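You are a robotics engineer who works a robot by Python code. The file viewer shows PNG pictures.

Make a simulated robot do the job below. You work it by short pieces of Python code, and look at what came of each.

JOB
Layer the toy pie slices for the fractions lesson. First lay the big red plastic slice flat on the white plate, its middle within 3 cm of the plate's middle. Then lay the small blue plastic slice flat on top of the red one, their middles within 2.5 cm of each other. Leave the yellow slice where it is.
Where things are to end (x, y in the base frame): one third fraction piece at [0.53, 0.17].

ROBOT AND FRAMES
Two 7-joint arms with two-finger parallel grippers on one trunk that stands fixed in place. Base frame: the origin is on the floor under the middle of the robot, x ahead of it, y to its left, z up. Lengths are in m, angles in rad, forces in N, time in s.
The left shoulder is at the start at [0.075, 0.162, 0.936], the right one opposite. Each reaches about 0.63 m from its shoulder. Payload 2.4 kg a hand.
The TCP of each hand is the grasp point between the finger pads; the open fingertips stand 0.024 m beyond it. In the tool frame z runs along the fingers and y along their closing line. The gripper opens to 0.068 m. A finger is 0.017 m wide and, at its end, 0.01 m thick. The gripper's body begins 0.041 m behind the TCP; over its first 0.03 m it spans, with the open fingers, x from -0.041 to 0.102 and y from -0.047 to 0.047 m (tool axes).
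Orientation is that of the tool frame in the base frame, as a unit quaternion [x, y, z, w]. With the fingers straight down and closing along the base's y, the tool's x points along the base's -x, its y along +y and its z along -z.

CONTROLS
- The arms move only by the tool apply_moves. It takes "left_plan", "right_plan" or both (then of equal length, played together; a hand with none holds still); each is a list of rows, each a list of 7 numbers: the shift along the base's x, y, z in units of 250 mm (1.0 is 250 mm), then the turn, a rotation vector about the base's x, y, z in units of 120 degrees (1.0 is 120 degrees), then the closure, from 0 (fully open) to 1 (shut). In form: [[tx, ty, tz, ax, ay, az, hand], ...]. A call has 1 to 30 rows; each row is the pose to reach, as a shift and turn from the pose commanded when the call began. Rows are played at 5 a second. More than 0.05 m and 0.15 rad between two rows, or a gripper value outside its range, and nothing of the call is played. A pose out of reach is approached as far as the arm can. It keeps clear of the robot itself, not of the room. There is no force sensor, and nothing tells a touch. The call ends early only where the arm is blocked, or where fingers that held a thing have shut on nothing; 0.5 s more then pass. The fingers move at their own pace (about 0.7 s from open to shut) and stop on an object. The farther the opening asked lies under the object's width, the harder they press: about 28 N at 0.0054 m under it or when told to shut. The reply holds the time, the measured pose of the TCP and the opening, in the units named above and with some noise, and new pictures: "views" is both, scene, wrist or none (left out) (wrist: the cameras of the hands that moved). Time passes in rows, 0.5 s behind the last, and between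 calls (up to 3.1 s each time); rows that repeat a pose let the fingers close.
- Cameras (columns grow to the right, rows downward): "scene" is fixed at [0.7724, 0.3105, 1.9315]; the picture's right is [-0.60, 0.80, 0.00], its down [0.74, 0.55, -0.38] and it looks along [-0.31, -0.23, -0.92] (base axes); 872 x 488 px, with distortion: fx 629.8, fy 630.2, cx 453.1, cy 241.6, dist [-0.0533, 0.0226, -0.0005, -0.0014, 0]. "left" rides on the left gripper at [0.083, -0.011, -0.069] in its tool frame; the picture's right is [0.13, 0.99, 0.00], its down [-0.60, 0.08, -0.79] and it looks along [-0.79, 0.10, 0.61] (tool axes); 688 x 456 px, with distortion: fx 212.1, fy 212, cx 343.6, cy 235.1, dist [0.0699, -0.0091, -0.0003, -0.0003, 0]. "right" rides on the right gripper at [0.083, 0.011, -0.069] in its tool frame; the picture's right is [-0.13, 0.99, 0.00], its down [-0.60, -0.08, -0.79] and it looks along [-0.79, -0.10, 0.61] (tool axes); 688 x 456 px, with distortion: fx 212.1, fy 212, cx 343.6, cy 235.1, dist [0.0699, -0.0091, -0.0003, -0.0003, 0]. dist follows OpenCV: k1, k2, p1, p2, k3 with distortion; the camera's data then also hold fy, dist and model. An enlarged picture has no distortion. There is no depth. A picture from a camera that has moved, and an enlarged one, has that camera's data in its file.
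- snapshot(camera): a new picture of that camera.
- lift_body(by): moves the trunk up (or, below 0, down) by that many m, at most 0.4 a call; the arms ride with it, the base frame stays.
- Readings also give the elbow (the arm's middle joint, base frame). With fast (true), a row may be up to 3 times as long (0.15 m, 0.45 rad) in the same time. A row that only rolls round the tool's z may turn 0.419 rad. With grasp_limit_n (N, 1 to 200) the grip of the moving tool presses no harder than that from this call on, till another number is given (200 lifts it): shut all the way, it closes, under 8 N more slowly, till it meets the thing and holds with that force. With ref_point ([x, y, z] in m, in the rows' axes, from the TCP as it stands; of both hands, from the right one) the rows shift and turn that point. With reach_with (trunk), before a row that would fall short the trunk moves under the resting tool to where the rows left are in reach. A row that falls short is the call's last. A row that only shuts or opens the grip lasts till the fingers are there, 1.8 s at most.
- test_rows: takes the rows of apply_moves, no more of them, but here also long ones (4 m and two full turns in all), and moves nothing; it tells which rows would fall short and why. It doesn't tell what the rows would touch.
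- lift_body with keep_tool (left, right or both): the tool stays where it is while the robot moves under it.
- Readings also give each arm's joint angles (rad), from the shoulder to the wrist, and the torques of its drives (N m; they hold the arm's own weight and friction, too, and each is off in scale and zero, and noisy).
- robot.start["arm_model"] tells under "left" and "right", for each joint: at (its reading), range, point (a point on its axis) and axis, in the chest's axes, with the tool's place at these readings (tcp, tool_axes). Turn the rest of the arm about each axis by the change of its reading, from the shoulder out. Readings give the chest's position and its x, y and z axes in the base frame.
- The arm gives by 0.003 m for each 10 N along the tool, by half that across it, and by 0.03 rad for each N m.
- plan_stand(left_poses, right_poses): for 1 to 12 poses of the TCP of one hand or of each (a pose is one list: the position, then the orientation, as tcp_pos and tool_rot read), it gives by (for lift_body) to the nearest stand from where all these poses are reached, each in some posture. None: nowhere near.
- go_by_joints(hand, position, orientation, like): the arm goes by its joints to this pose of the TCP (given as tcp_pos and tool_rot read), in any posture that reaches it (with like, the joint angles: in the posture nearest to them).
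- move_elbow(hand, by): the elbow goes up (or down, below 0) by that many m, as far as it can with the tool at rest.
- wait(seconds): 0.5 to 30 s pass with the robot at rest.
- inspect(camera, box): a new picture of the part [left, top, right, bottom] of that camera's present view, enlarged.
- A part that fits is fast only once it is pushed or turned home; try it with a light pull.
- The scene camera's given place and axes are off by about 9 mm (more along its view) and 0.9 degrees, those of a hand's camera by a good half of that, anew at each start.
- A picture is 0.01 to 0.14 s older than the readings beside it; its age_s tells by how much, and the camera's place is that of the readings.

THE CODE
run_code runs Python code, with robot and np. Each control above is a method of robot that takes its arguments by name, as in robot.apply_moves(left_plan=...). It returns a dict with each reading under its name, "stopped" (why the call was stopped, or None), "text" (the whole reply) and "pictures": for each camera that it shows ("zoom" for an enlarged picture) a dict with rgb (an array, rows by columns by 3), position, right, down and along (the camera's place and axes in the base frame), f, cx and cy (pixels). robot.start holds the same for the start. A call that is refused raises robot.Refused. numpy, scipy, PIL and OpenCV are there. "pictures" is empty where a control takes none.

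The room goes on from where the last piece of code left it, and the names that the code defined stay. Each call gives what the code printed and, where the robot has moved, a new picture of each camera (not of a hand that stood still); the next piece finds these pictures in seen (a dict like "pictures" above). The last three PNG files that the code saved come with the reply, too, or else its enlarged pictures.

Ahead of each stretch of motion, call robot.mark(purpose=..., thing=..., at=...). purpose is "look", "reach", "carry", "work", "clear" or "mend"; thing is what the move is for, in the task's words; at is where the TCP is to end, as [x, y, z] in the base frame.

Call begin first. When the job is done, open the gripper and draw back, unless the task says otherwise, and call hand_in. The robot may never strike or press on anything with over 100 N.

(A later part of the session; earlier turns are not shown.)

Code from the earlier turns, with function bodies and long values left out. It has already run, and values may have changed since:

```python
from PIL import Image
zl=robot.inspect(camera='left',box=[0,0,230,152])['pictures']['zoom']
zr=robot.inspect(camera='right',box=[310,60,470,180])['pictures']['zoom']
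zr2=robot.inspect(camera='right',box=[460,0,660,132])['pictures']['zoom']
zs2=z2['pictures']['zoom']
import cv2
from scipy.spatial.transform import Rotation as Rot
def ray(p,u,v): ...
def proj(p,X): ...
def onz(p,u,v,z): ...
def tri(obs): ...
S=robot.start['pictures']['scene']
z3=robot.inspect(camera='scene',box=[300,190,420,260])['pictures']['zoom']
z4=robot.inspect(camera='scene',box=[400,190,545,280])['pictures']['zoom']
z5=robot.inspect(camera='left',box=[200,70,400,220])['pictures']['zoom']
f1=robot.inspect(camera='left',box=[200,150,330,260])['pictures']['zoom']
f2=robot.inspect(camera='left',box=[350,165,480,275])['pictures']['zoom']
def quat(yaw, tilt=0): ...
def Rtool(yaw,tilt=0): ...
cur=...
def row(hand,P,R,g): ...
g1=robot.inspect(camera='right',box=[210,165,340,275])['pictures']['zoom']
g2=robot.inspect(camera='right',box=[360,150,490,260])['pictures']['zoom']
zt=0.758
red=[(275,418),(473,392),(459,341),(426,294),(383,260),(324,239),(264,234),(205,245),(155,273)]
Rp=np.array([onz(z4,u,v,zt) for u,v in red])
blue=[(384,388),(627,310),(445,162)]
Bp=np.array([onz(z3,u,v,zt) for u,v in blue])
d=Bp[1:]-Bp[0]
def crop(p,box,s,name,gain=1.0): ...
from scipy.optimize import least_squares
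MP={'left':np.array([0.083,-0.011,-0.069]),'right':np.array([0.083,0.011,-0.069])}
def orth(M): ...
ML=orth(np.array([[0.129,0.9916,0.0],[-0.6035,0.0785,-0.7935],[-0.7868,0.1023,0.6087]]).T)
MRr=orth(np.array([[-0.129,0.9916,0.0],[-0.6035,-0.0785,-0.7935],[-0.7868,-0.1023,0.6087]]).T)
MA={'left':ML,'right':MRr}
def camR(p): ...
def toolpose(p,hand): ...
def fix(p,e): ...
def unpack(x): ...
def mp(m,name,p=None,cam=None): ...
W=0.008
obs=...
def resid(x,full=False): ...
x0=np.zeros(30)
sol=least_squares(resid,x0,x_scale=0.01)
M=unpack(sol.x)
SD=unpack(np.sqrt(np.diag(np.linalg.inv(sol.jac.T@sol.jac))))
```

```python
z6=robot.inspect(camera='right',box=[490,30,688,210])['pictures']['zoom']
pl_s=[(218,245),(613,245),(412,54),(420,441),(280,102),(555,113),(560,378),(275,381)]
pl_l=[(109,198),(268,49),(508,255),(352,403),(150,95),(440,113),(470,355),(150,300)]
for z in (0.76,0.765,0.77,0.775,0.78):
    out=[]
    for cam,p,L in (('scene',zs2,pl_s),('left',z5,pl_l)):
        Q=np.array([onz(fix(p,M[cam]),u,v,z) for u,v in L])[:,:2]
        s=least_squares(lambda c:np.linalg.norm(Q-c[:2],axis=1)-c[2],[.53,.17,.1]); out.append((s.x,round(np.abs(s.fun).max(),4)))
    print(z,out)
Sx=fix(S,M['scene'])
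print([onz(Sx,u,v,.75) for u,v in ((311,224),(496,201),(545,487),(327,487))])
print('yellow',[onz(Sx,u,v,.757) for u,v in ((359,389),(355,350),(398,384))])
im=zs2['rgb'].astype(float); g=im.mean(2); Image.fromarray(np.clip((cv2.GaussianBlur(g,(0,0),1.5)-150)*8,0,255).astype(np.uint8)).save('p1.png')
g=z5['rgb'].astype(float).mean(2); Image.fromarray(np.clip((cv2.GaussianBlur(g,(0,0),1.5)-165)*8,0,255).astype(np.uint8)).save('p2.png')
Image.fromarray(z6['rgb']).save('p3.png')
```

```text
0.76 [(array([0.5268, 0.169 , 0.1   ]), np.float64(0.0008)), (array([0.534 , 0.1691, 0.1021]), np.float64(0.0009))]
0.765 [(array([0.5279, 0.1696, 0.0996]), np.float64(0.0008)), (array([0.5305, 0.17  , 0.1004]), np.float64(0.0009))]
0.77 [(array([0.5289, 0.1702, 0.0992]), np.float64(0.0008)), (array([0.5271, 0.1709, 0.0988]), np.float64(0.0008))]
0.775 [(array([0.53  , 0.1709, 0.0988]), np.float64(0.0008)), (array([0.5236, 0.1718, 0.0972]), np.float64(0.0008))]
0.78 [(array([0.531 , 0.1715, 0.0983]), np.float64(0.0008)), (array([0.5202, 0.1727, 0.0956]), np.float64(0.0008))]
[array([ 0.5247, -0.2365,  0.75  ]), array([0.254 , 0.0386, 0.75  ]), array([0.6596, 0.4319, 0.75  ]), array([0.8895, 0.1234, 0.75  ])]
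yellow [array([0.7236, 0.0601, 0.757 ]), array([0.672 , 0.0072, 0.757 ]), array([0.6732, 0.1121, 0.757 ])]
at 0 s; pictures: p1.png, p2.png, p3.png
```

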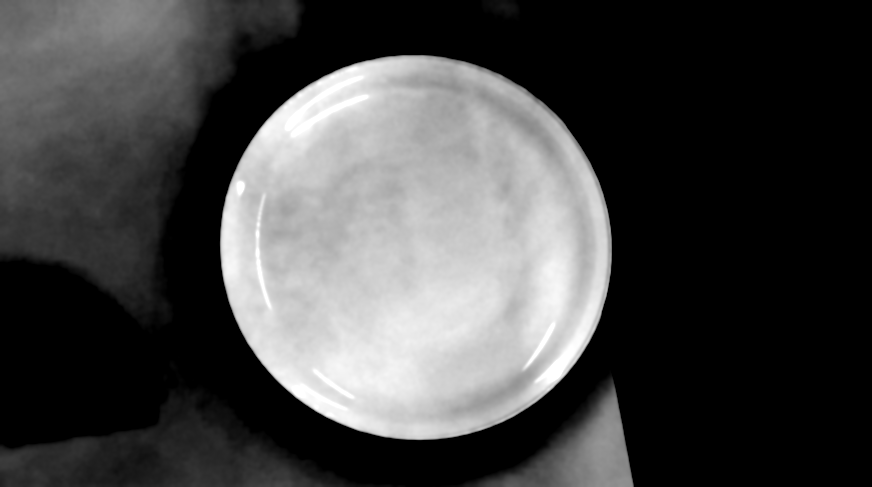

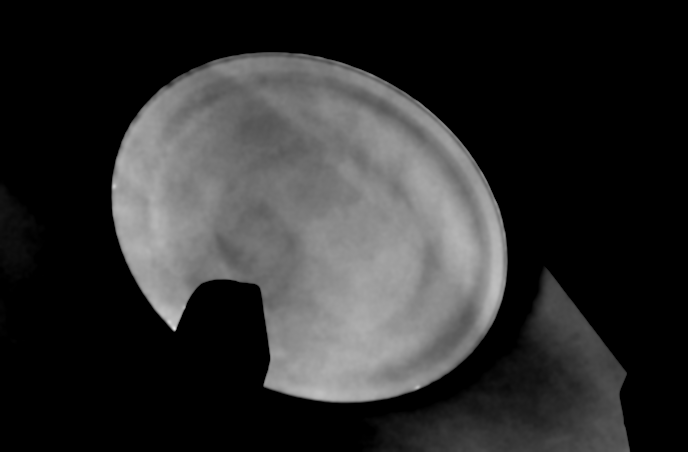

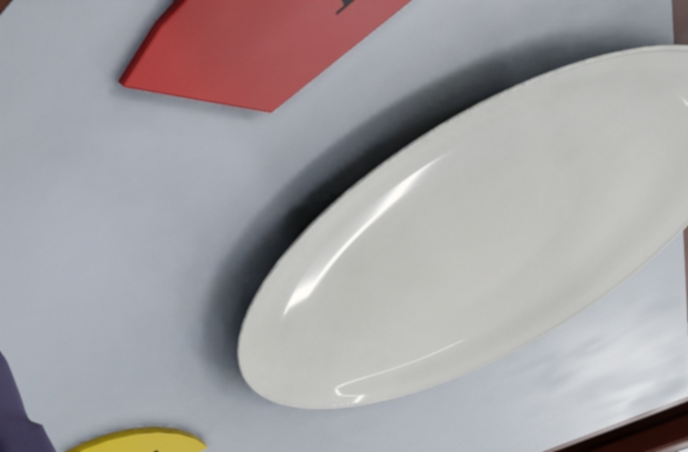

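```python
PLATE=np.array([0.5286,0.1700])
cur={'left':(toolpose(zl,'left')[0],Rot.from_quat([0,1,0,0])),'right':(toolpose(zr,'right')[0],Rot.from_quat([0,1,0,0]))}
def uv(a): return np.array([np.cos(a),np.sin(a)])
def red_grasp(m,s=0.005):
    a=m['red'];R=m['R']
    V3=a[:2]+R*uv(a[2]+np.radians(120*3/7)); C2=V3+s*uv(a[2]+np.radians(150))
    c=uv(a[2]+np.radians(75)); L=((C2-a[:2])@uv(a[2]+np.pi/2))/np.sin(np.radians(75))
    mid=C2-c*L/2+0.0083*uv(a[2]-np.radians(15))
    return mid,np.degrees(a[2])+75-270,L
G,yawr,L=red_grasp(M); print(G,yawr,L)
def path(hand,way,v=0.03,w=0.12,start=None,ease=True):
    # way: list of (P,R,g); evenly paced rows along a polyline, eased at the ends
    p0,R0=start or cur[hand]
    P=[np.array(p0)]+[np.array(a[0],float) for a in way]; Rs=[R0]+[a[1] for a in way]; gs=[way[0][2]]+[a[2] for a in way]
    c=[max(np.linalg.norm(P[i+1]-P[i])/v,(Rs[i+1]*Rs[i].inv()).magnitude()/w,1e-6) for i in range(len(way))]
    C=np.r_[0,np.cumsum(c)]; n=max(2,int(np.ceil(C[-1]*(1.3 if ease else 1))))
    t=np.arange(1,n+1)/n; s=(0.45*t+0.55*(3*t*t-2*t**3) if ease else t)*C[-1]
    rows=[]
    for x in s:
        i=min(np.searchsorted(C,x,side='left')-1,len(c)-1); f=(x-C[i])/c[i]
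        rows.append(row(hand,P[i]+f*(P[i+1]-P[i]),Rot.from_rotvec(f*(Rs[i+1]*Rs[i].inv()).as_rotvec())*Rs[i],gs[i+1]))
    return [[float(a) for a in r] for r in rows]
for tb in (-10,-12,-15,-18):
  route=[([*G,0.81],Rtool(yawr)),([*G,0.775],Rtool(yawr)),([*G,0.82],Rtool(yawr)),([0.51,0.19,0.82],Rtool(-40)),([0.51,0.19,0.78],Rtool(-40)),([0.51,0.19,0.83],Rtool(-40)),
   ([0.464,-0.14,0.81],Rtool(-34,tb)),([0.46,-0.137,0.776],Rtool(-34,tb)),([0.46,-0.13,0.82],Rtool(-34,tb)),([0.52,0.16,0.82],Rtool(5,tb)),([0.52,0.16,0.79],Rtool(5,tb))]
  print(tb,robot.test_rows(left_plan=[row('left',P,R,0) for P,R in route],right_plan=[row('right',[0.36,-0.31,1.0] if i>4 else cur['right'][0],Rtool(0),0) for i in range(len(route))])['text'])
print([onz(Sx,u,v,.75) for u,v in ((168,114),(318,97))])
```

```text
[0.3906 0.05  ] -60.10055764610942 0.06258732309185863
-10 left hand would fall short: row 7 (row 7: joint 2 at its end (1 is at the shoulder); short by 0.013 m and 0.0 rad; another posture of the arm reaches the last pose; with reach_with the robot looks for a place from which the rows are in reach)
-12 every row is in reach
-15 every row is in reach
-18 every row is in reach
[array([ 0.5151, -0.6758,  0.75  ]), array([ 0.2804, -0.4334,  0.75  ])]
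at 0 s; pictures: scene
```

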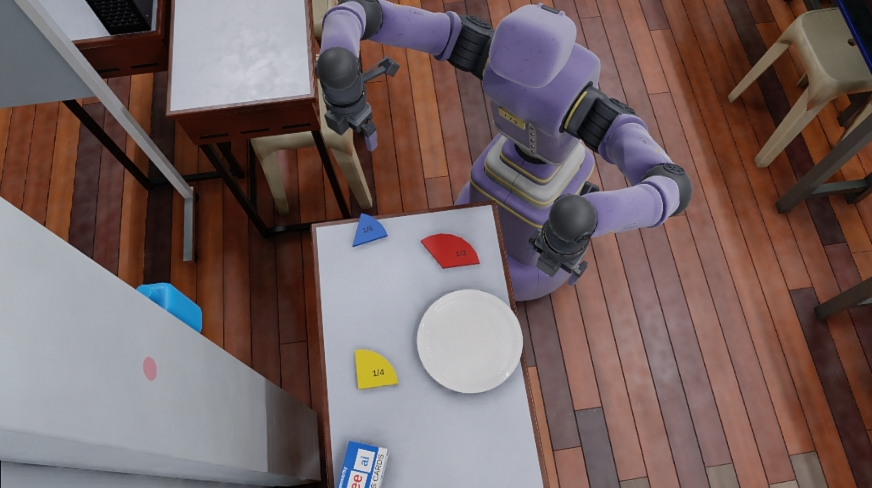

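```python
def go(hand,way,views='none',extra=None,**kw):
    lim={k:kw.pop(k) for k in list(kw) if k=='grasp_limit_n'}
    rows=path(hand,way,**kw)
    if extra: rows+= [rows[-1][:6]+[g] for g in extra]
    r=robot.apply_moves(**{hand+'_plan':rows},views=views,**lim)
    cur[hand]=(np.array(way[-1][0],float),way[-1][1])
    print(len(rows),'rows; stopped:',r['stopped']); print(r['text'])
    return r
robot.mark(purpose='reach',thing='big red plastic slice',at=[float(G[0]),float(G[1]),0.775])
r=go('left',[([G[0],G[1]+0.015,0.85],Rtool(yawr+4),0),([*G,0.797],Rtool(yawr),0)],v=0.04,w=0.14,views='wrist')
pL1=r['pictures']['left']; print(toolpose(pL1,'left'))
print([proj(fix(pL1,M['left']),mp(M,('r',i))).round() for i in range(-1,8)])
```

```text
11 rows; stopped: None
clock: 3.5
left_tcp_pos: [0.3899, 0.05, 0.799]
left_tool_rot: [0.499, 0.867, 0.0, 0.001]
left_opening: 0.0679
left_joint angles: [2.115, 0.476, -1.841, 1.785, 1.815, -1.395, 0.202]
left_joint torques: [7.87, 0.41, 3.9, -0.72, 0.08, -0.13, 0.03]
left_elbow: [0.2895, 0.2489, 0.9995]
right_tcp_pos: [0.3968, -0.1852, 0.9988]
right_tool_rot: [0.001, 1.0, 0.0, -0.001]
right_opening: 0.0682
right_joint angles: [2.494, 0.703, -1.67, 1.36, -1.107, 2.014, -2.405]
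right_joint torques: [7.82, -1.93, 2.74, -1.31, 0.0, 0.08, -0.06]
right_elbow: [0.2302, -0.2975, 1.0638]
left joints allow a turn about the tool's z of: [3.142, -3.142]
trunk travel left (down, up): [-0.153, 0.696]
chest position: [0.0619, 0.0003, 0.9391]
chest axes: [[0.9729, 0.0001, -0.2313], [0.0, 1.0, 0.0007], [0.2313, -0.0007, 0.9729]]
(array([0.3902, 0.0508, 0.7973]), array([[-0.501 ,  0.8655,  0.0019],
       [ 0.8655,  0.501 , -0.0004],
       [-0.0013,  0.0014, -1.    ]]))
[array([382., 212.]), array([386., 104.]), array([341., 118.]), array([307., 142.]), array([288., 168.]), array([282., 194.]), array([286., 215.]), array([297., 232.]), array([312., 245.])]
at 3 s; pictures: scene, left
```

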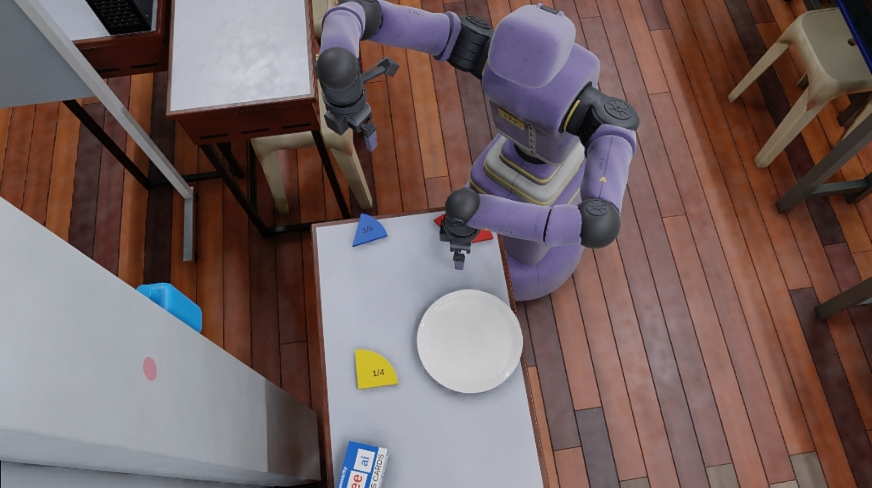

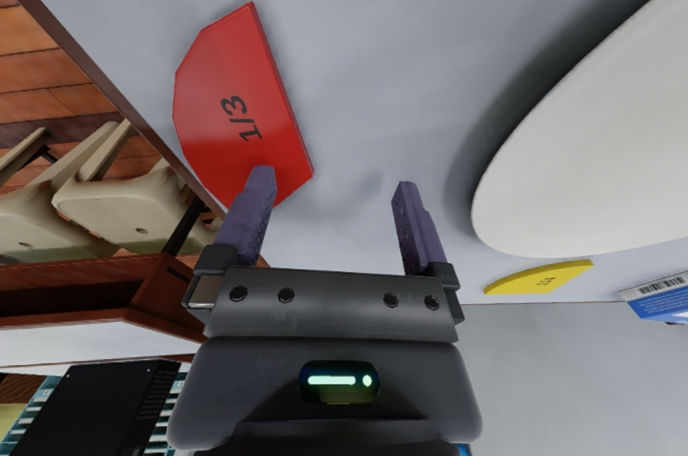

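```python
a1=robot.inspect(camera='left',box=[150,0,340,126])['pictures']['zoom']
a2=robot.inspect(camera='left',box=[160,100,340,220])['pictures']['zoom']
a3=robot.inspect(camera='scene',box=[330,190,510,290])['pictures']['zoom']
pf=fix(seen['left'],M['left'])
print([onz(pf,u,v,.757) for u,v in ((312,176),(249,2),(201,31),(176,72),(173,118))])
print(toolpose(a1,'left'))
```

```text
[array([0.3807, 0.0363, 0.757 ]), array([0.3272, 0.0851, 0.757 ]), array([0.3156, 0.0666, 0.757 ]), array([0.3097, 0.0461, 0.757 ]), array([0.3105, 0.0235, 0.757 ])]
(array([0.3902, 0.0508, 0.7973]), array([[-0.501 ,  0.8655,  0.0019],
       [ 0.8655,  0.501 , -0.0004],
       [-0.0013,  0.0014, -1.    ]]))
at 3 s; pictures: 121_zoom.png, 122_zoom.png, 123_zoom.png
```

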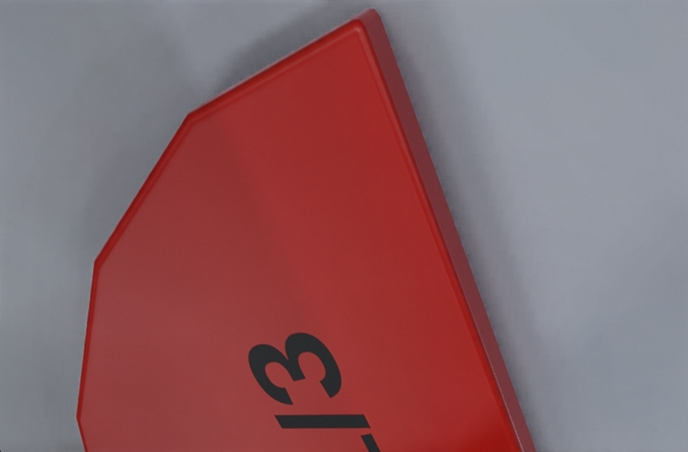

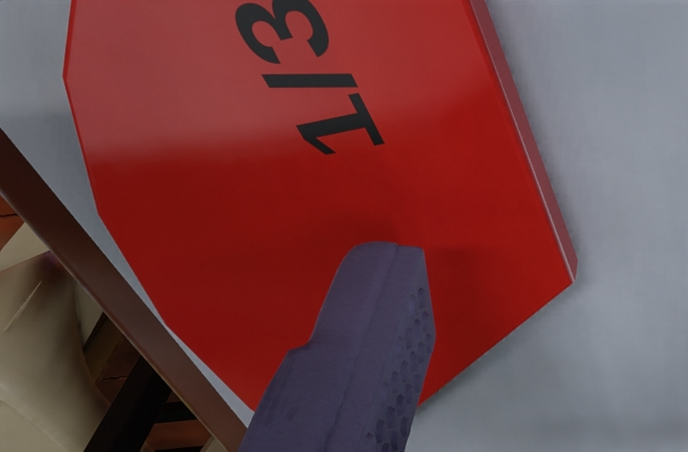

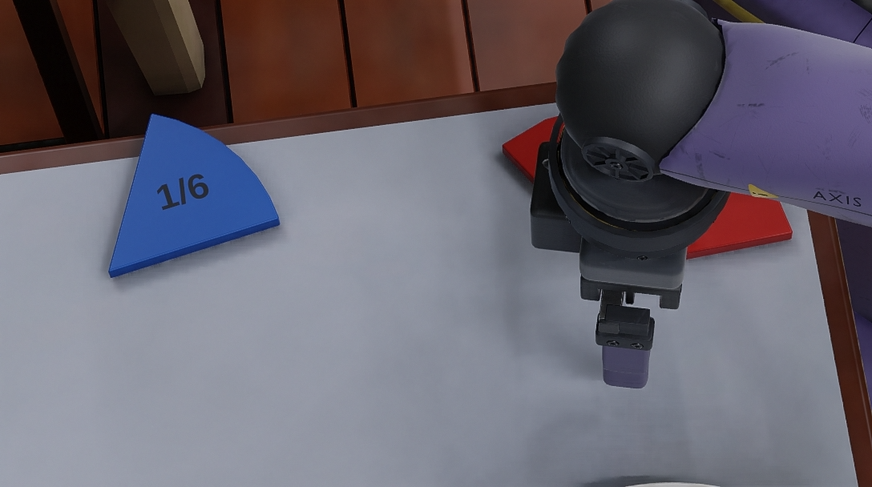

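```python
a4=robot.inspect(camera='left',box=[470,230,610,322])['pictures']['zoom']
a5=robot.inspect(camera='scene',box=[320,335,440,402])['pictures']['zoom']
a6=robot.inspect(camera='right',box=[470,0,670,132])['pictures']['zoom']
```

```text
at 3 s; pictures: 124_zoom.png, 125_zoom.png, 126_zoom.png
```

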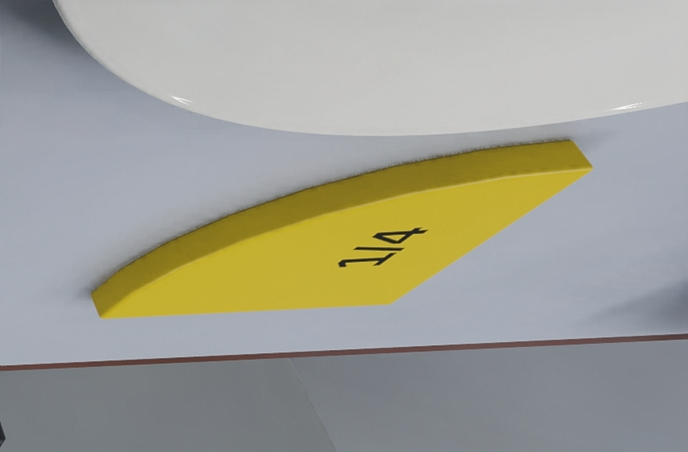

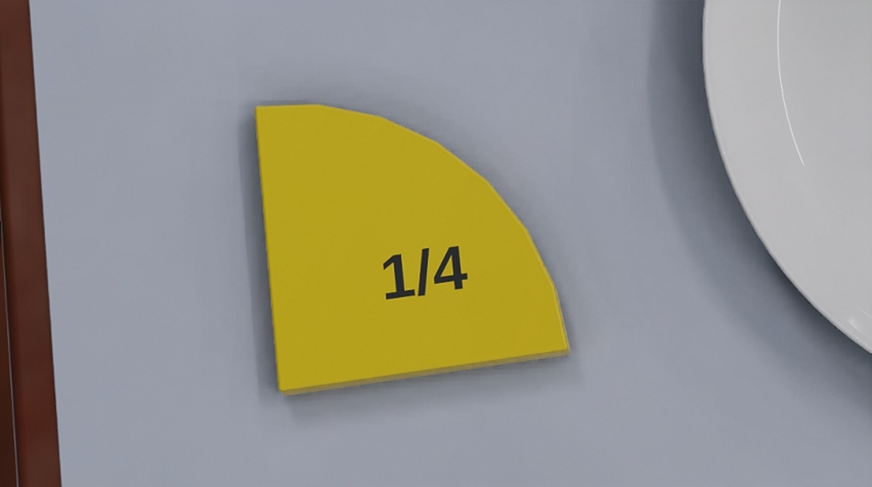

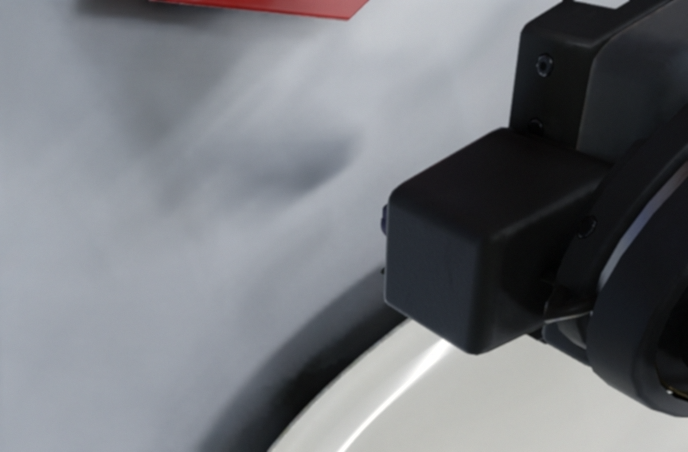

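```python
def unpack(x):
    return dict(scene=x[0:6],left=x[6:12],right=x[12:18],R=x[18],zr=x[19],zb=x[20],red0=x[21:24],blue=x[24:27],zt=x[27],tc=x[28:30],red=x[30:33],yel=x[33:36])
def sect(a,R,span,i,z):
    if i<0: return np.array([a[0],a[1],z])
    t=a[2]+np.radians(span)*i/7
    return np.array([a[0]+R*np.cos(t),a[1]+R*np.sin(t),z])
def mp(m,name,p=None,cam=None):
    k,i=name
    if k=='f':
        P,Rt=toolpose(p,cam); return P+Rt@np.array(i)
    if k=='t': return np.array([*m['tc'],m['zt']])
    key,span={'r':('red0',120),'n':('red',120),'b':('blue',60),'y':('yel',90)}[k.lower()]
    z=m['zt'] if k.isupper() else (m['zb'] if k=='b' else m['zr'])
    return sect(m[key],m['R'],span,i,z)
obs+=[('left',a1,('n',0),358,16,3),('left',a1,('N',0),376,7,3),('left',a1,('n',1),188,113,2),('left',a1,('n',2),94,262,2),('left',a1,('n',3),76,418,2),
('left',a2,('n',3),62,77,2),('left',a2,('n',4),98,215,2),('left',a2,('n',5),167,329,4),('left',a2,('n',-1),574,283,2),('left',a2,('N',-1),579,262,3),
('scene',a3,('n',7),502,146,1.5),('scene',a3,('n',0),792,232,1.5),('right',a6,('n',-1),349,20,2),
('left',a4,('y',7),101,319,2),('left',a4,('Y',7),90,294,2),('left',a4,('y',0),593,167,2),('left',a4,('Y',0),572,139,2),('left',a4,('y',-1),392,304,2),
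('scene',a5,('y',7),256,106,1.5),('scene',a5,('y',0),568,349,1.5),('scene',a5,('y',-1),280,391,1.5)]
x0=np.r_[sol.x,.3807,.0363,np.radians(137.6),.7236,.06,np.radians(135)]
sol=least_squares(resid,x0,x_scale=0.01); M=unpack(sol.x); SD=unpack(np.sqrt(np.diag(np.linalg.inv(sol.jac.T@sol.jac))))
for k in M: print(k,M[k],SD[k])
print(sol.cost, sol.fun.round(1)[-74:])
G,yawr,L=red_grasp(M); print(G,yawr,L)
from PIL import ImageDraw
def overlay(p,cam,polys,name):
    im=Image.fromarray(p['rgb']).resize((p['rgb'].shape[1]*2,p['rgb'].shape[0]*2),Image.BICUBIC); d=ImageDraw.Draw(im); q=fix(p,M[cam])
    for P,c in polys:
        U=[tuple(proj(q,X)*2+.5) for X in P]; d.line(U+U[:1],fill=c,width=1)
    im.save(name)
def tips(P,R,o=0.068):
    return [([np.array(P)+R.apply([x,s*y,0.024]) for x,y in ((.0085,o/2),(-.0085,o/2),(-.0085,o/2+.01),(.0085,o/2+.01))],'lime') for s in (-1,1)]
a7=robot.inspect(camera='left',box=[100,0,440,226])['pictures']['zoom']
overlay(a7,'left',[([mp(M,('n',i)) for i in range(-1,8)],'yellow')]+tips([*G,M['zr']+.024],Rtool(yawr)),'o.png')
print(robot.test_rows(left_plan=path('left',[([*G,0.795],Rtool(yawr),0),([*G,0.775],Rtool(yawr),0)]))['text'])
```

```text
scene [ 0.0031  0.0004 -0.0032 -0.0036  0.0004  0.0011] [0.0047 0.0047 0.003  0.0037 0.0037 0.0026]
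left [ 0.0034  0.0049  0.0013 -0.0021  0.0042  0.0017] [0.0004 0.0004 0.0006 0.0022 0.0022 0.0013]
right [ 0.0009  0.002   0.0045  0.0072  0.0006 -0.0047] [0.0005 0.0005 0.0008 0.0029 0.0032 0.0022]
R 0.07438666968006898 0.00020354034847210257
zr 0.7546374270390571 0.00074386107947145
zb 0.7545648852172067 0.0009119331608180571
red0 [0.4392 0.0407 2.3545] [0.0005 0.0005 0.0034]
blue [ 0.5118 -0.1343  2.5462] [0.0008 0.0008 0.0044]
zt 0.7475596741870102 0.0007955392524428624
tc [ 0.5234 -0.2228] [0.001 0.001]
red [0.3825 0.0352 2.4204] [0.0003 0.0005 0.0034]
yel [0.7241 0.0593 2.357 ] [0.0011 0.001  0.0044]
21.57253435901582 [ 0.4 -0.1 -0.4 -0.3 -0.4  0.1  0.2 -0.1  0.4  0.4 -0.3 -0.  -0.2  0.9
  0.7  0.3  0.3 -0.7 -0.4  1.6 -0.1  0.6 -0.1 -0.3  0.1 -0.3 -0.1 -0.6
 -0.4 -1.1  0.3 -0.2 -0.4 -1.6 -0.9 -0.  -0.4  0.3  1.3 -0.8 -0.6  0.
 -0.1  0.4  1.   0.2  0.6  0.1 -0.8 -0.1 -0.6  0.5  0.1 -0.6  0.1 -0.3
  0.5  0.1 -0.3 -0.4  0.   0.1  1.1  1.6  0.3 -0.4  0.8  0.3  0.3  0.7
  1.1  1.4  0.1 -0.9]
[0.3324 0.0417] -56.31860889301035 0.06279761714713192
every row is in reach
at 3 s; pictures: scene, o.png
```

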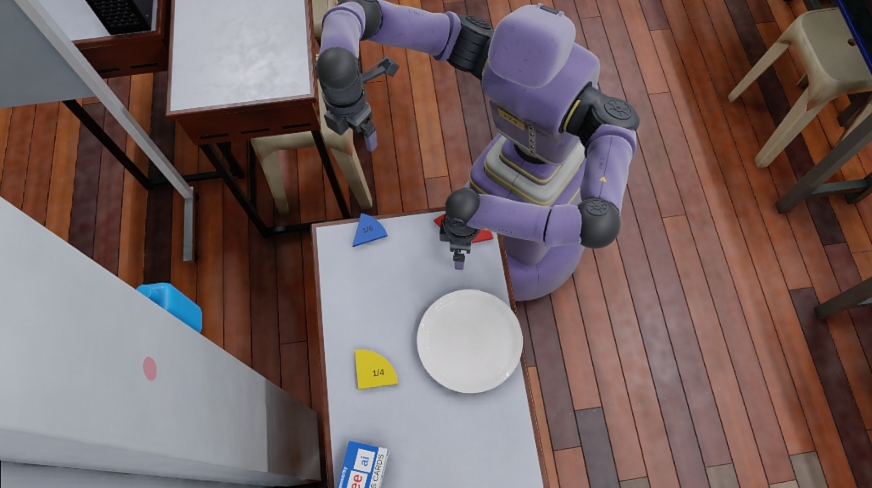

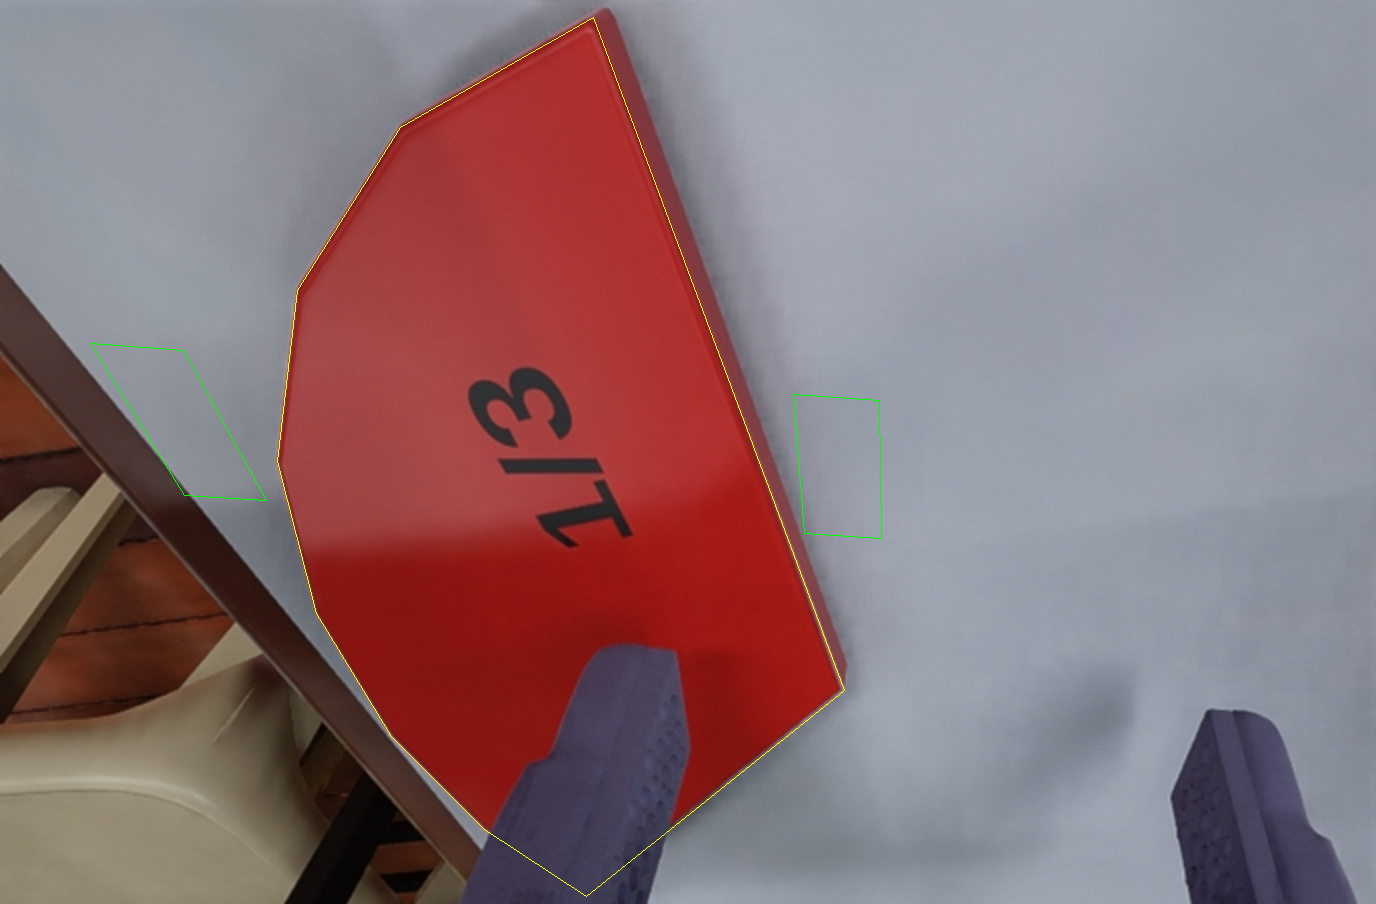

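```python
robot.mark(purpose='reach',thing='big red plastic slice',at=[float(G[0]),float(G[1]),0.7725])
r=go('left',[([G[0]+0.012,G[1]+0.001,0.794],Rtool(yawr-0.5),0),([G[0]+0.0003,G[1]-0.0005,0.785],Rtool(yawr),0)],v=0.025)
b1=robot.inspect(camera='left',box=[220,80,450,250])['pictures']['zoom']
print(toolpose(b1,'left'))
P,Rt=toolpose(b1,'left')
overlay(b1,'left',[([mp(M,('n',i)) for i in range(-1,8)],'yellow')]+tips([P[0],P[1],M['zr']+.024],Rot.from_matrix(Rt))+tips(P,Rot.from_matrix(Rt)),'o.png')
```

```text
4 rows; stopped: None
clock: 4.7
left_tcp_pos: [0.332, 0.0414, 0.7861]
left_tool_rot: [0.473, 0.881, -0.001, 0.0]
left_opening: 0.0679
left_joint angles: [2.124, 0.506, -1.841, 2.08, 1.766, -1.339, 0.525]
left_joint torques: [6.44, 0.53, 3.62, -0.71, 0.16, -0.07, 0.03]
left_elbow: [0.2897, 0.2568, 1.0006]
right_tcp_pos: [0.397, -0.1857, 0.9993]
right_tool_rot: [0.001, 1.0, 0.0, -0.001]
right_opening: 0.0682
right_joint angles: [2.494, 0.702, -1.67, 1.354, -1.107, 2.016, -2.409]
right_joint torques: [7.85, -1.39, 2.92, -0.72, 0.0, 0.09, -0.04]
right_elbow: [0.2302, -0.2975, 1.0638]
left joints allow a turn about the tool's z of: [3.491, -2.967]
trunk travel left (down, up): [-0.153, 0.696]
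chest position: [0.0617, 0.0002, 0.9391]
chest axes: [[0.9729, 0.0002, -0.2311], [0.0, 1.0, 0.0007], [0.2311, -0.0007, 0.9729]]
(array([0.3301, 0.0414, 0.786 ]), array([[-0.5517,  0.8341, -0.0022],
       [ 0.8341,  0.5517,  0.0001],
       [ 0.0013, -0.0018, -1.    ]]))
at 5 s; pictures: scene, left, o.png
```

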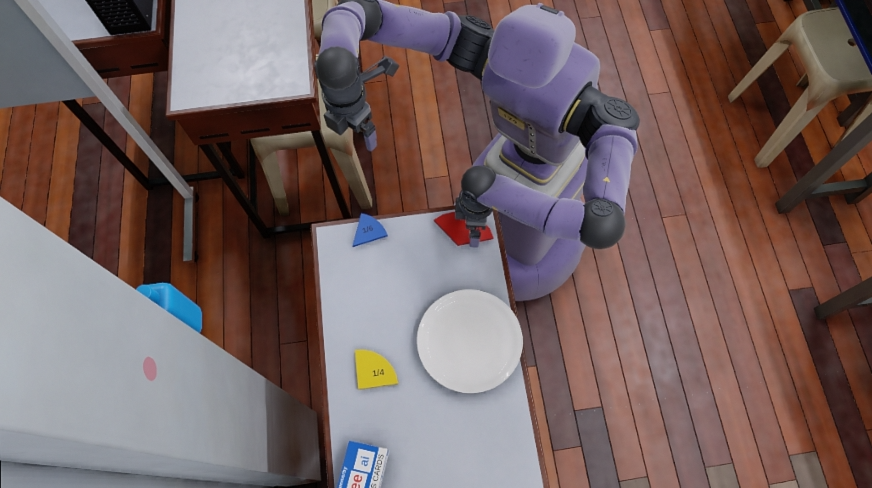

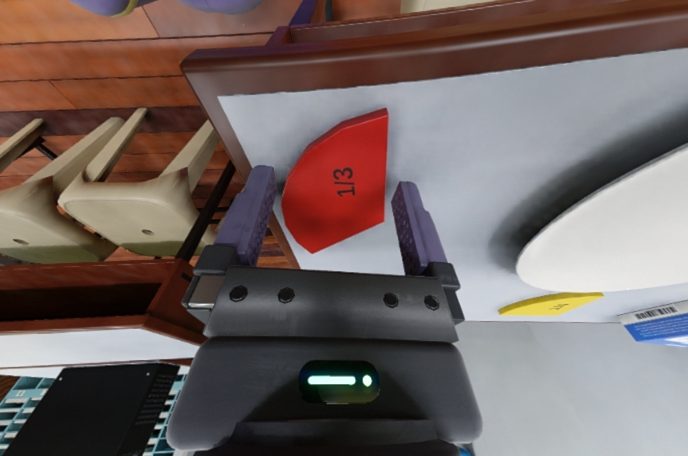

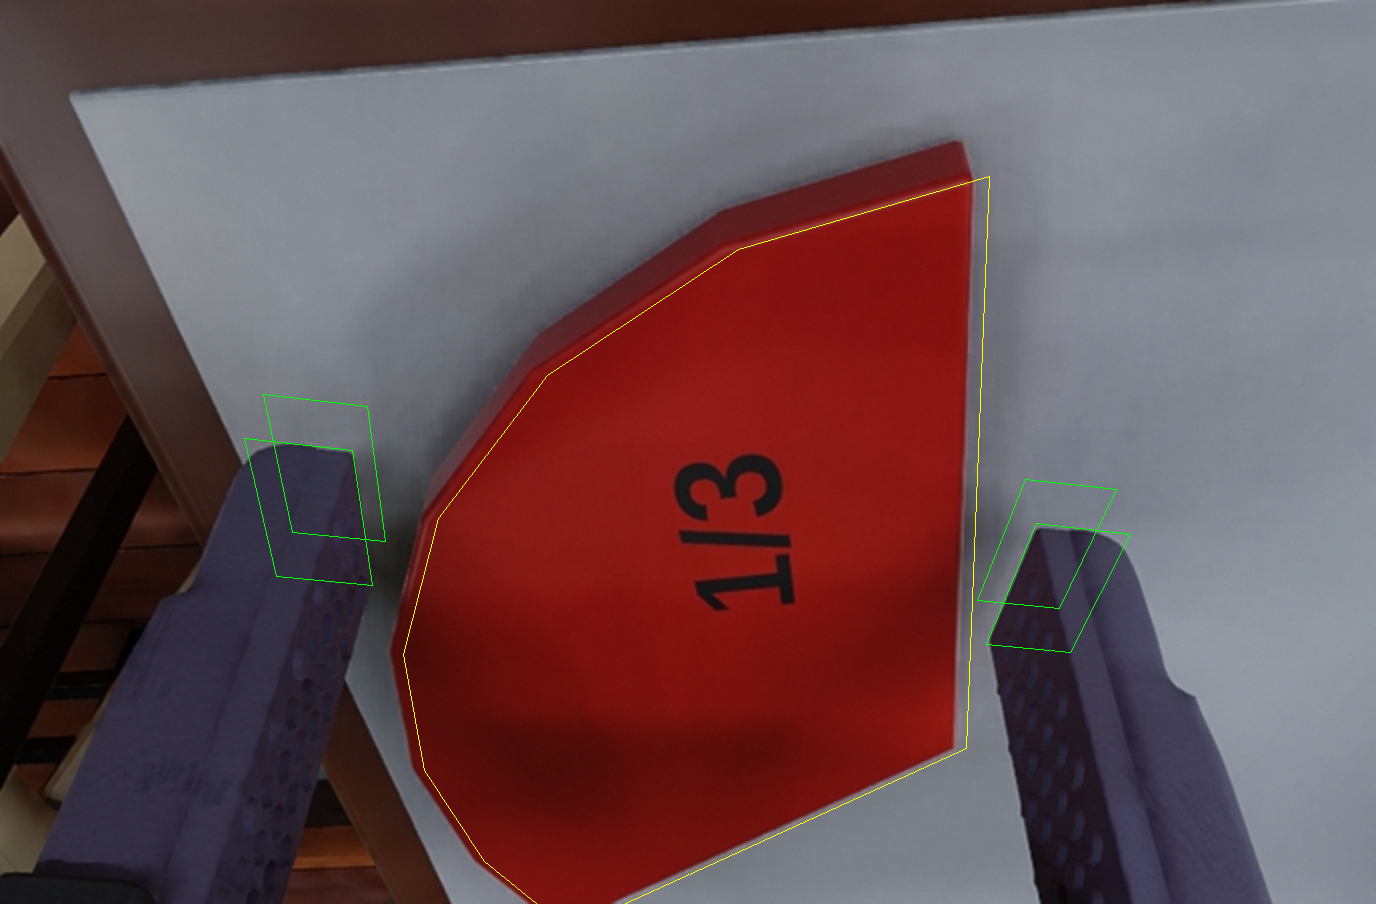

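```python
def at_cmd(p,hand='left',pose=None):
    P,R=pose or cur[hand]; q=dict(p); q['position']=P+R.apply(MP[hand]); q['right'],q['down'],q['along']=(R.as_matrix()@MA[hand]).T
    return q
def fitpiece(p,pts,span,x0,free=False):
    q=fix(p,M['left'])
    def X(x,i,low):
        v=sect([0,0,x[2]],M['R'],span,i,-0.0071*low)
        if free: v=Rot.from_rotvec([x[4],x[5],0]).apply(v)
        return v+[x[0],x[1],x[3]]
    s=least_squares(lambda x:np.concatenate([proj(q,X(x,i,low))-[u,v] for i,low,u,v in pts]),list(x0)+([0,0] if free else []),x_scale=.01)
    return s.x,s.fun
pts=[(i,l,u/2-.25,v/2-.25) for i,l,u,v in [(-1,0,954,748),(0,0,973,175),(0,1,962,140),(1,0,725,244),(1,1,722,210),(2,0,531,371),(3,0,422,516),(4,0,390,652),(5,0,412,768),(6,0,473,859)]]
x,f=fitpiece(at_cmd(b1),pts,120,[*M['red'],.755]); print(x,f.round(1))
m2=dict(M); m2['red']=x[:3]; print(red_grasp(m2),cur['left'][0])
print(fitpiece(at_cmd(b1),pts,120,[*M['red'],.755],True)[0])
```

```text
[0.3839 0.0341 2.4191 0.7535] [-0.  -0.5  0.1 -0.1  0.4 -0.9 -1.2  1.5  0.3 -0.4  0.7  0.5  0.7 -0.2
 -0.4 -0.1 -0.3 -0.1 -0.5  0.1]
(array([0.3338, 0.0407]), np.float64(-56.39852633134697), np.float64(0.06279761714713192)) [0.3327 0.0412 0.785 ]
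[ 0.3839  0.0341  2.4192  0.7537 -0.0006 -0.0037]
at 5 s; pictures: none, as the robot has not moved
```

```python
redA=x.copy(); ZT=0.7464
G=red_grasp(m2)[0]
robot.mark(purpose='reach',thing='big red plastic slice',at=[float(G[0]),float(G[1]),0.7712])
r=go('left',[([*G,0.781],Rtool(yawr),0),([*G,0.7712],Rtool(yawr),0)],v=0.007,extra=[1.0],grasp_limit_n=15)
b2=robot.inspect(camera='left',box=[220,90,460,260])['pictures']['zoom']
print(toolpose(b2,'left'))
overlay(at_cmd(b2),'left',[([sect(redA,M['R'],120,i,redA[3]) for i in range(-1,8)],'yellow')]+tips(*cur['left'],r['left_opening']),'o.png')
```

```text
4 rows; stopped: None
clock: 6.4
left_tcp_pos: [0.3331, 0.0403, 0.7734]
left_tool_rot: [0.472, 0.881, 0.0, 0.0]
left_opening: 0.0632
left_joint angles: [2.091, 0.496, -1.862, 2.072, 1.726, -1.321, 0.536]
left_joint torques: [4.96, -0.37, 2.13, 0.24, 0.17, 0.14, 0.01]
left_elbow: [0.2881, 0.2547, 0.9925]
right_tcp_pos: [0.397, -0.1854, 0.9992]
right_tool_rot: [0.001, 1.0, 0.0, -0.001]
right_opening: 0.0682
right_joint angles: [2.492, 0.7, -1.67, 1.351, -1.108, 2.016, -2.41]
right_joint torques: [8.52, -1.36, 3.05, -1.06, -0.01, 0.11, 0.0]
right_elbow: [0.2313, -0.2982, 1.0618]
left joints allow a turn about the tool's z of: [3.491, -2.793]
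trunk travel left (down, up): [-0.153, 0.696]
chest position: [0.0606, 0.0004, 0.9397]
chest axes: [[0.9731, 0.0002, -0.2304], [-0.0001, 1.0, 0.0004], [0.2304, -0.0004, 0.9731]]
(array([0.3328, 0.0418, 0.7726]), array([[-0.5566,  0.8308, -0.0009],
       [ 0.8308,  0.5566,  0.0015],
       [ 0.0017,  0.0001, -1.    ]]))
at 6 s; pictures: scene, left, o.png
```

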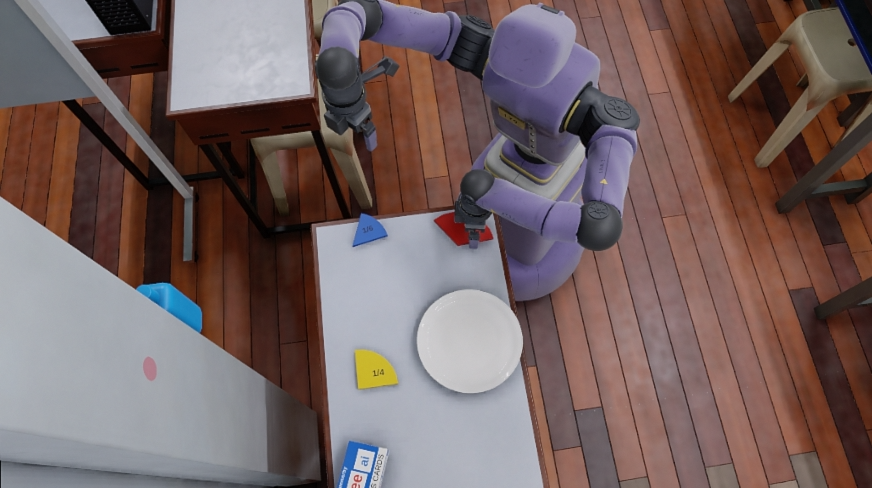

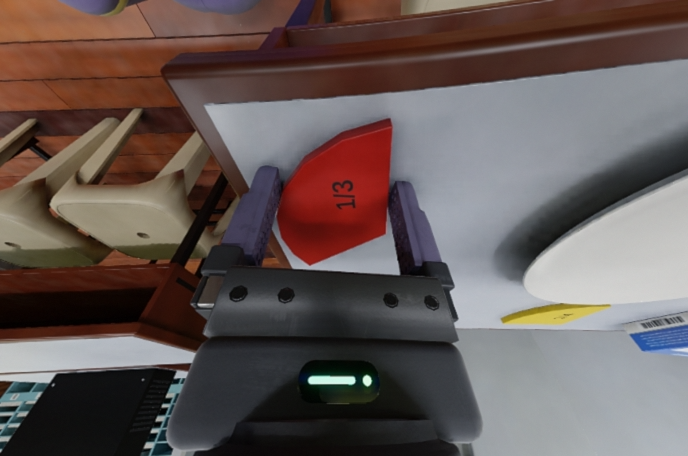

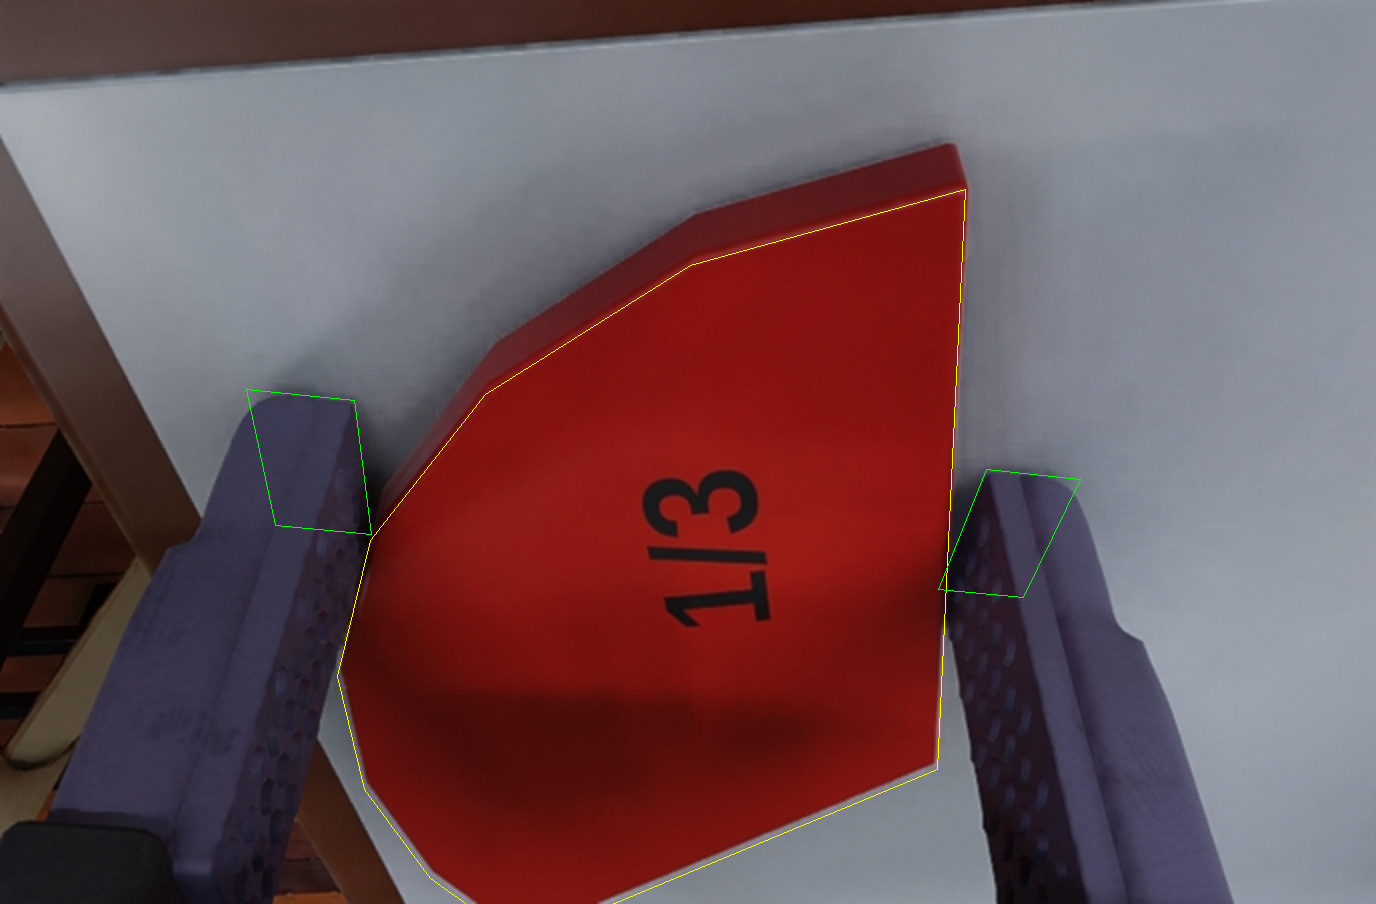

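```python
robot.mark(purpose='carry',thing='big red plastic slice',at=[0.51,0.188,0.778])
r=go('left',[([*G,0.785],Rtool(yawr),1),([G[0]+0.008,G[1]+0.007,0.803],Rtool(yawr+1),1),([G[0]+0.03,G[1]+0.025,0.815],Rtool(yawr+3),1)],v=0.013)
b3=robot.inspect(camera='left',box=[210,95,480,275])['pictures']['zoom']
print(toolpose(b3,'left'))
GP=(np.array([*G,0.7712]),Rtool(yawr))
overlay(at_cmd(b3,pose=GP),'left',[([sect(redA,M['R'],120,i,redA[3]) for i in range(-1,8)],'yellow')]+tips(*GP,r['left_opening']),'o.png')
```

```text
7 rows; stopped: None
clock: 8.2
left_tcp_pos: [0.3617, 0.0654, 0.8166]
left_tool_rot: [0.45, 0.893, 0.0, -0.003]
left_opening: 0.0632
left_joint angles: [2.169, 0.576, -1.819, 1.95, 1.848, -1.426, 0.382]
left_joint torques: [7.55, -0.57, 3.71, -0.77, 0.02, -0.08, 0.1]
left_elbow: [0.2778, 0.2704, 1.0101]
right_tcp_pos: [0.3955, -0.1838, 0.9994]
right_tool_rot: [0.001, 1.0, 0.0, -0.001]
right_opening: 0.0682
right_joint angles: [2.489, 0.705, -1.67, 1.361, -1.108, 2.011, -2.407]
right_joint torques: [8.24, -1.49, 3.0, -1.15, 0.0, 0.1, 0.0]
right_elbow: [0.2267, -0.2954, 1.0613]
left joints allow a turn about the tool's z of: [3.316, -2.967]
trunk travel left (down, up): [-0.153, 0.696]
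chest position: [0.0614, -0.0012, 0.9405]
chest axes: [[0.9733, 0.0001, -0.2296], [0.0, 1.0, 0.0004], [0.2296, -0.0004, 0.9733]]
(array([0.3618, 0.0657, 0.8164]), array([[-0.5951,  0.8037, -0.0052],
       [ 0.8037,  0.5951,  0.0025],
       [ 0.0051, -0.0027, -1.    ]]))
at 8 s; pictures: scene, left, o.png
```

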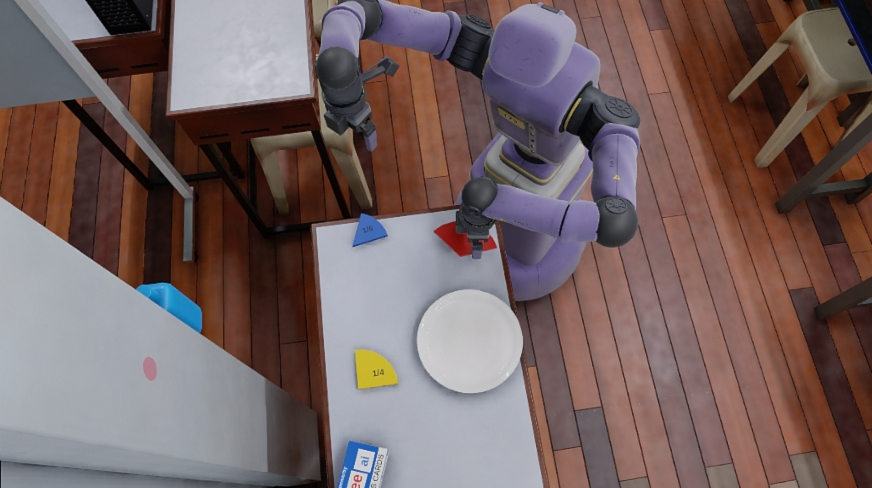

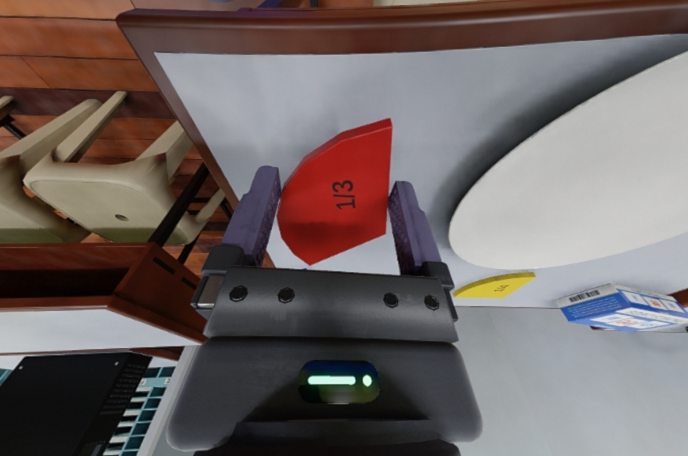

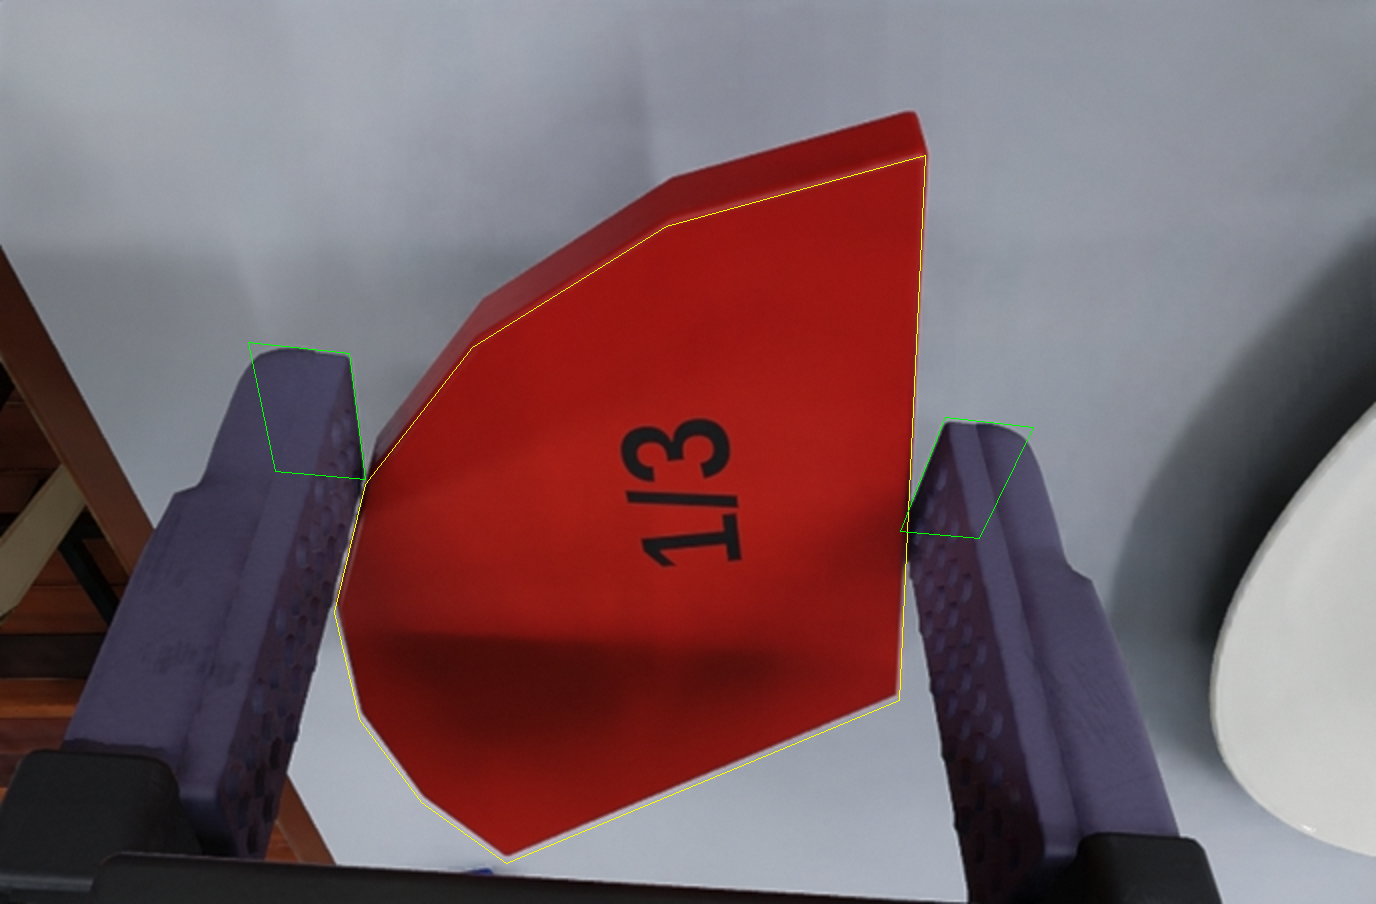

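```python
com=redA[:2]+0.040*uv(redA[2]+np.radians(60))
off=Rtool(yawr).inv().apply([*(com-G),0])
yp=-40
T=PLATE-Rtool(yp).apply(off)[:2]; print(off,T)
robot.mark(purpose='carry',thing='big red plastic slice',at=[float(T[0]),float(T[1]),0.777])
r=go('left',[([T[0]-0.02,T[1]-0.016,0.815],Rtool(yp-2),1),([T[0]-0.004,T[1]-0.003,0.805],Rtool(yp),1),([*T,0.783],Rtool(yp),1)],v=0.024)
b4=robot.inspect(camera='left',box=[150,50,540,310])['pictures']['zoom']
b5=robot.inspect(camera='right',box=[510,60,688,200])['pictures']['zoom']
b6=robot.inspect(camera='scene',box=[400,275,550,405])['pictures']['zoom']
print(toolpose(b4,'left'))
```

```text
[-0.0229 -0.0006  0.    ] [0.5115 0.1852]
12 rows; stopped: None
clock: 11.7
left_tcp_pos: [0.5103, 0.1864, 0.7823]
left_tool_rot: [0.342, 0.94, 0.0, -0.003]
left_opening: 0.0631
left_joint angles: [1.96, 0.503, -1.859, 0.97, 1.808, -1.482, -0.262]
left_joint torques: [9.76, 0.12, 3.28, -0.42, 0.06, -0.05, 0.09]
left_elbow: [0.2955, 0.2548, 0.9655]
right_tcp_pos: [0.3956, -0.1836, 0.9994]
right_tool_rot: [0.001, 1.0, 0.0, -0.001]
right_opening: 0.0682
right_joint angles: [2.489, 0.707, -1.67, 1.365, -1.108, 2.011, -2.405]
right_joint torques: [7.8, -1.85, 2.8, -1.09, -0.02, 0.06, -0.05]
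right_elbow: [0.2287, -0.2987, 1.062]
left joints allow a turn about the tool's z of: [2.618, -3.316]
trunk travel left (down, up): [-0.153, 0.696]
chest position: [0.0619, -0.0009, 0.9408]
chest axes: [[0.9732, 0.0, -0.2299], [0.0, 1.0, 0.0001], [0.2299, -0.0001, 0.9732]]
(array([0.5099, 0.1854, 0.7829]), array([[-0.7661,  0.6427, -0.0061],
       [ 0.6427,  0.7661, -0.0001],
       [ 0.0046, -0.004 , -1.    ]]))
at 12 s; pictures: scene, left, 140_zoom.png, 141_zoom.png, 142_zoom.png
```

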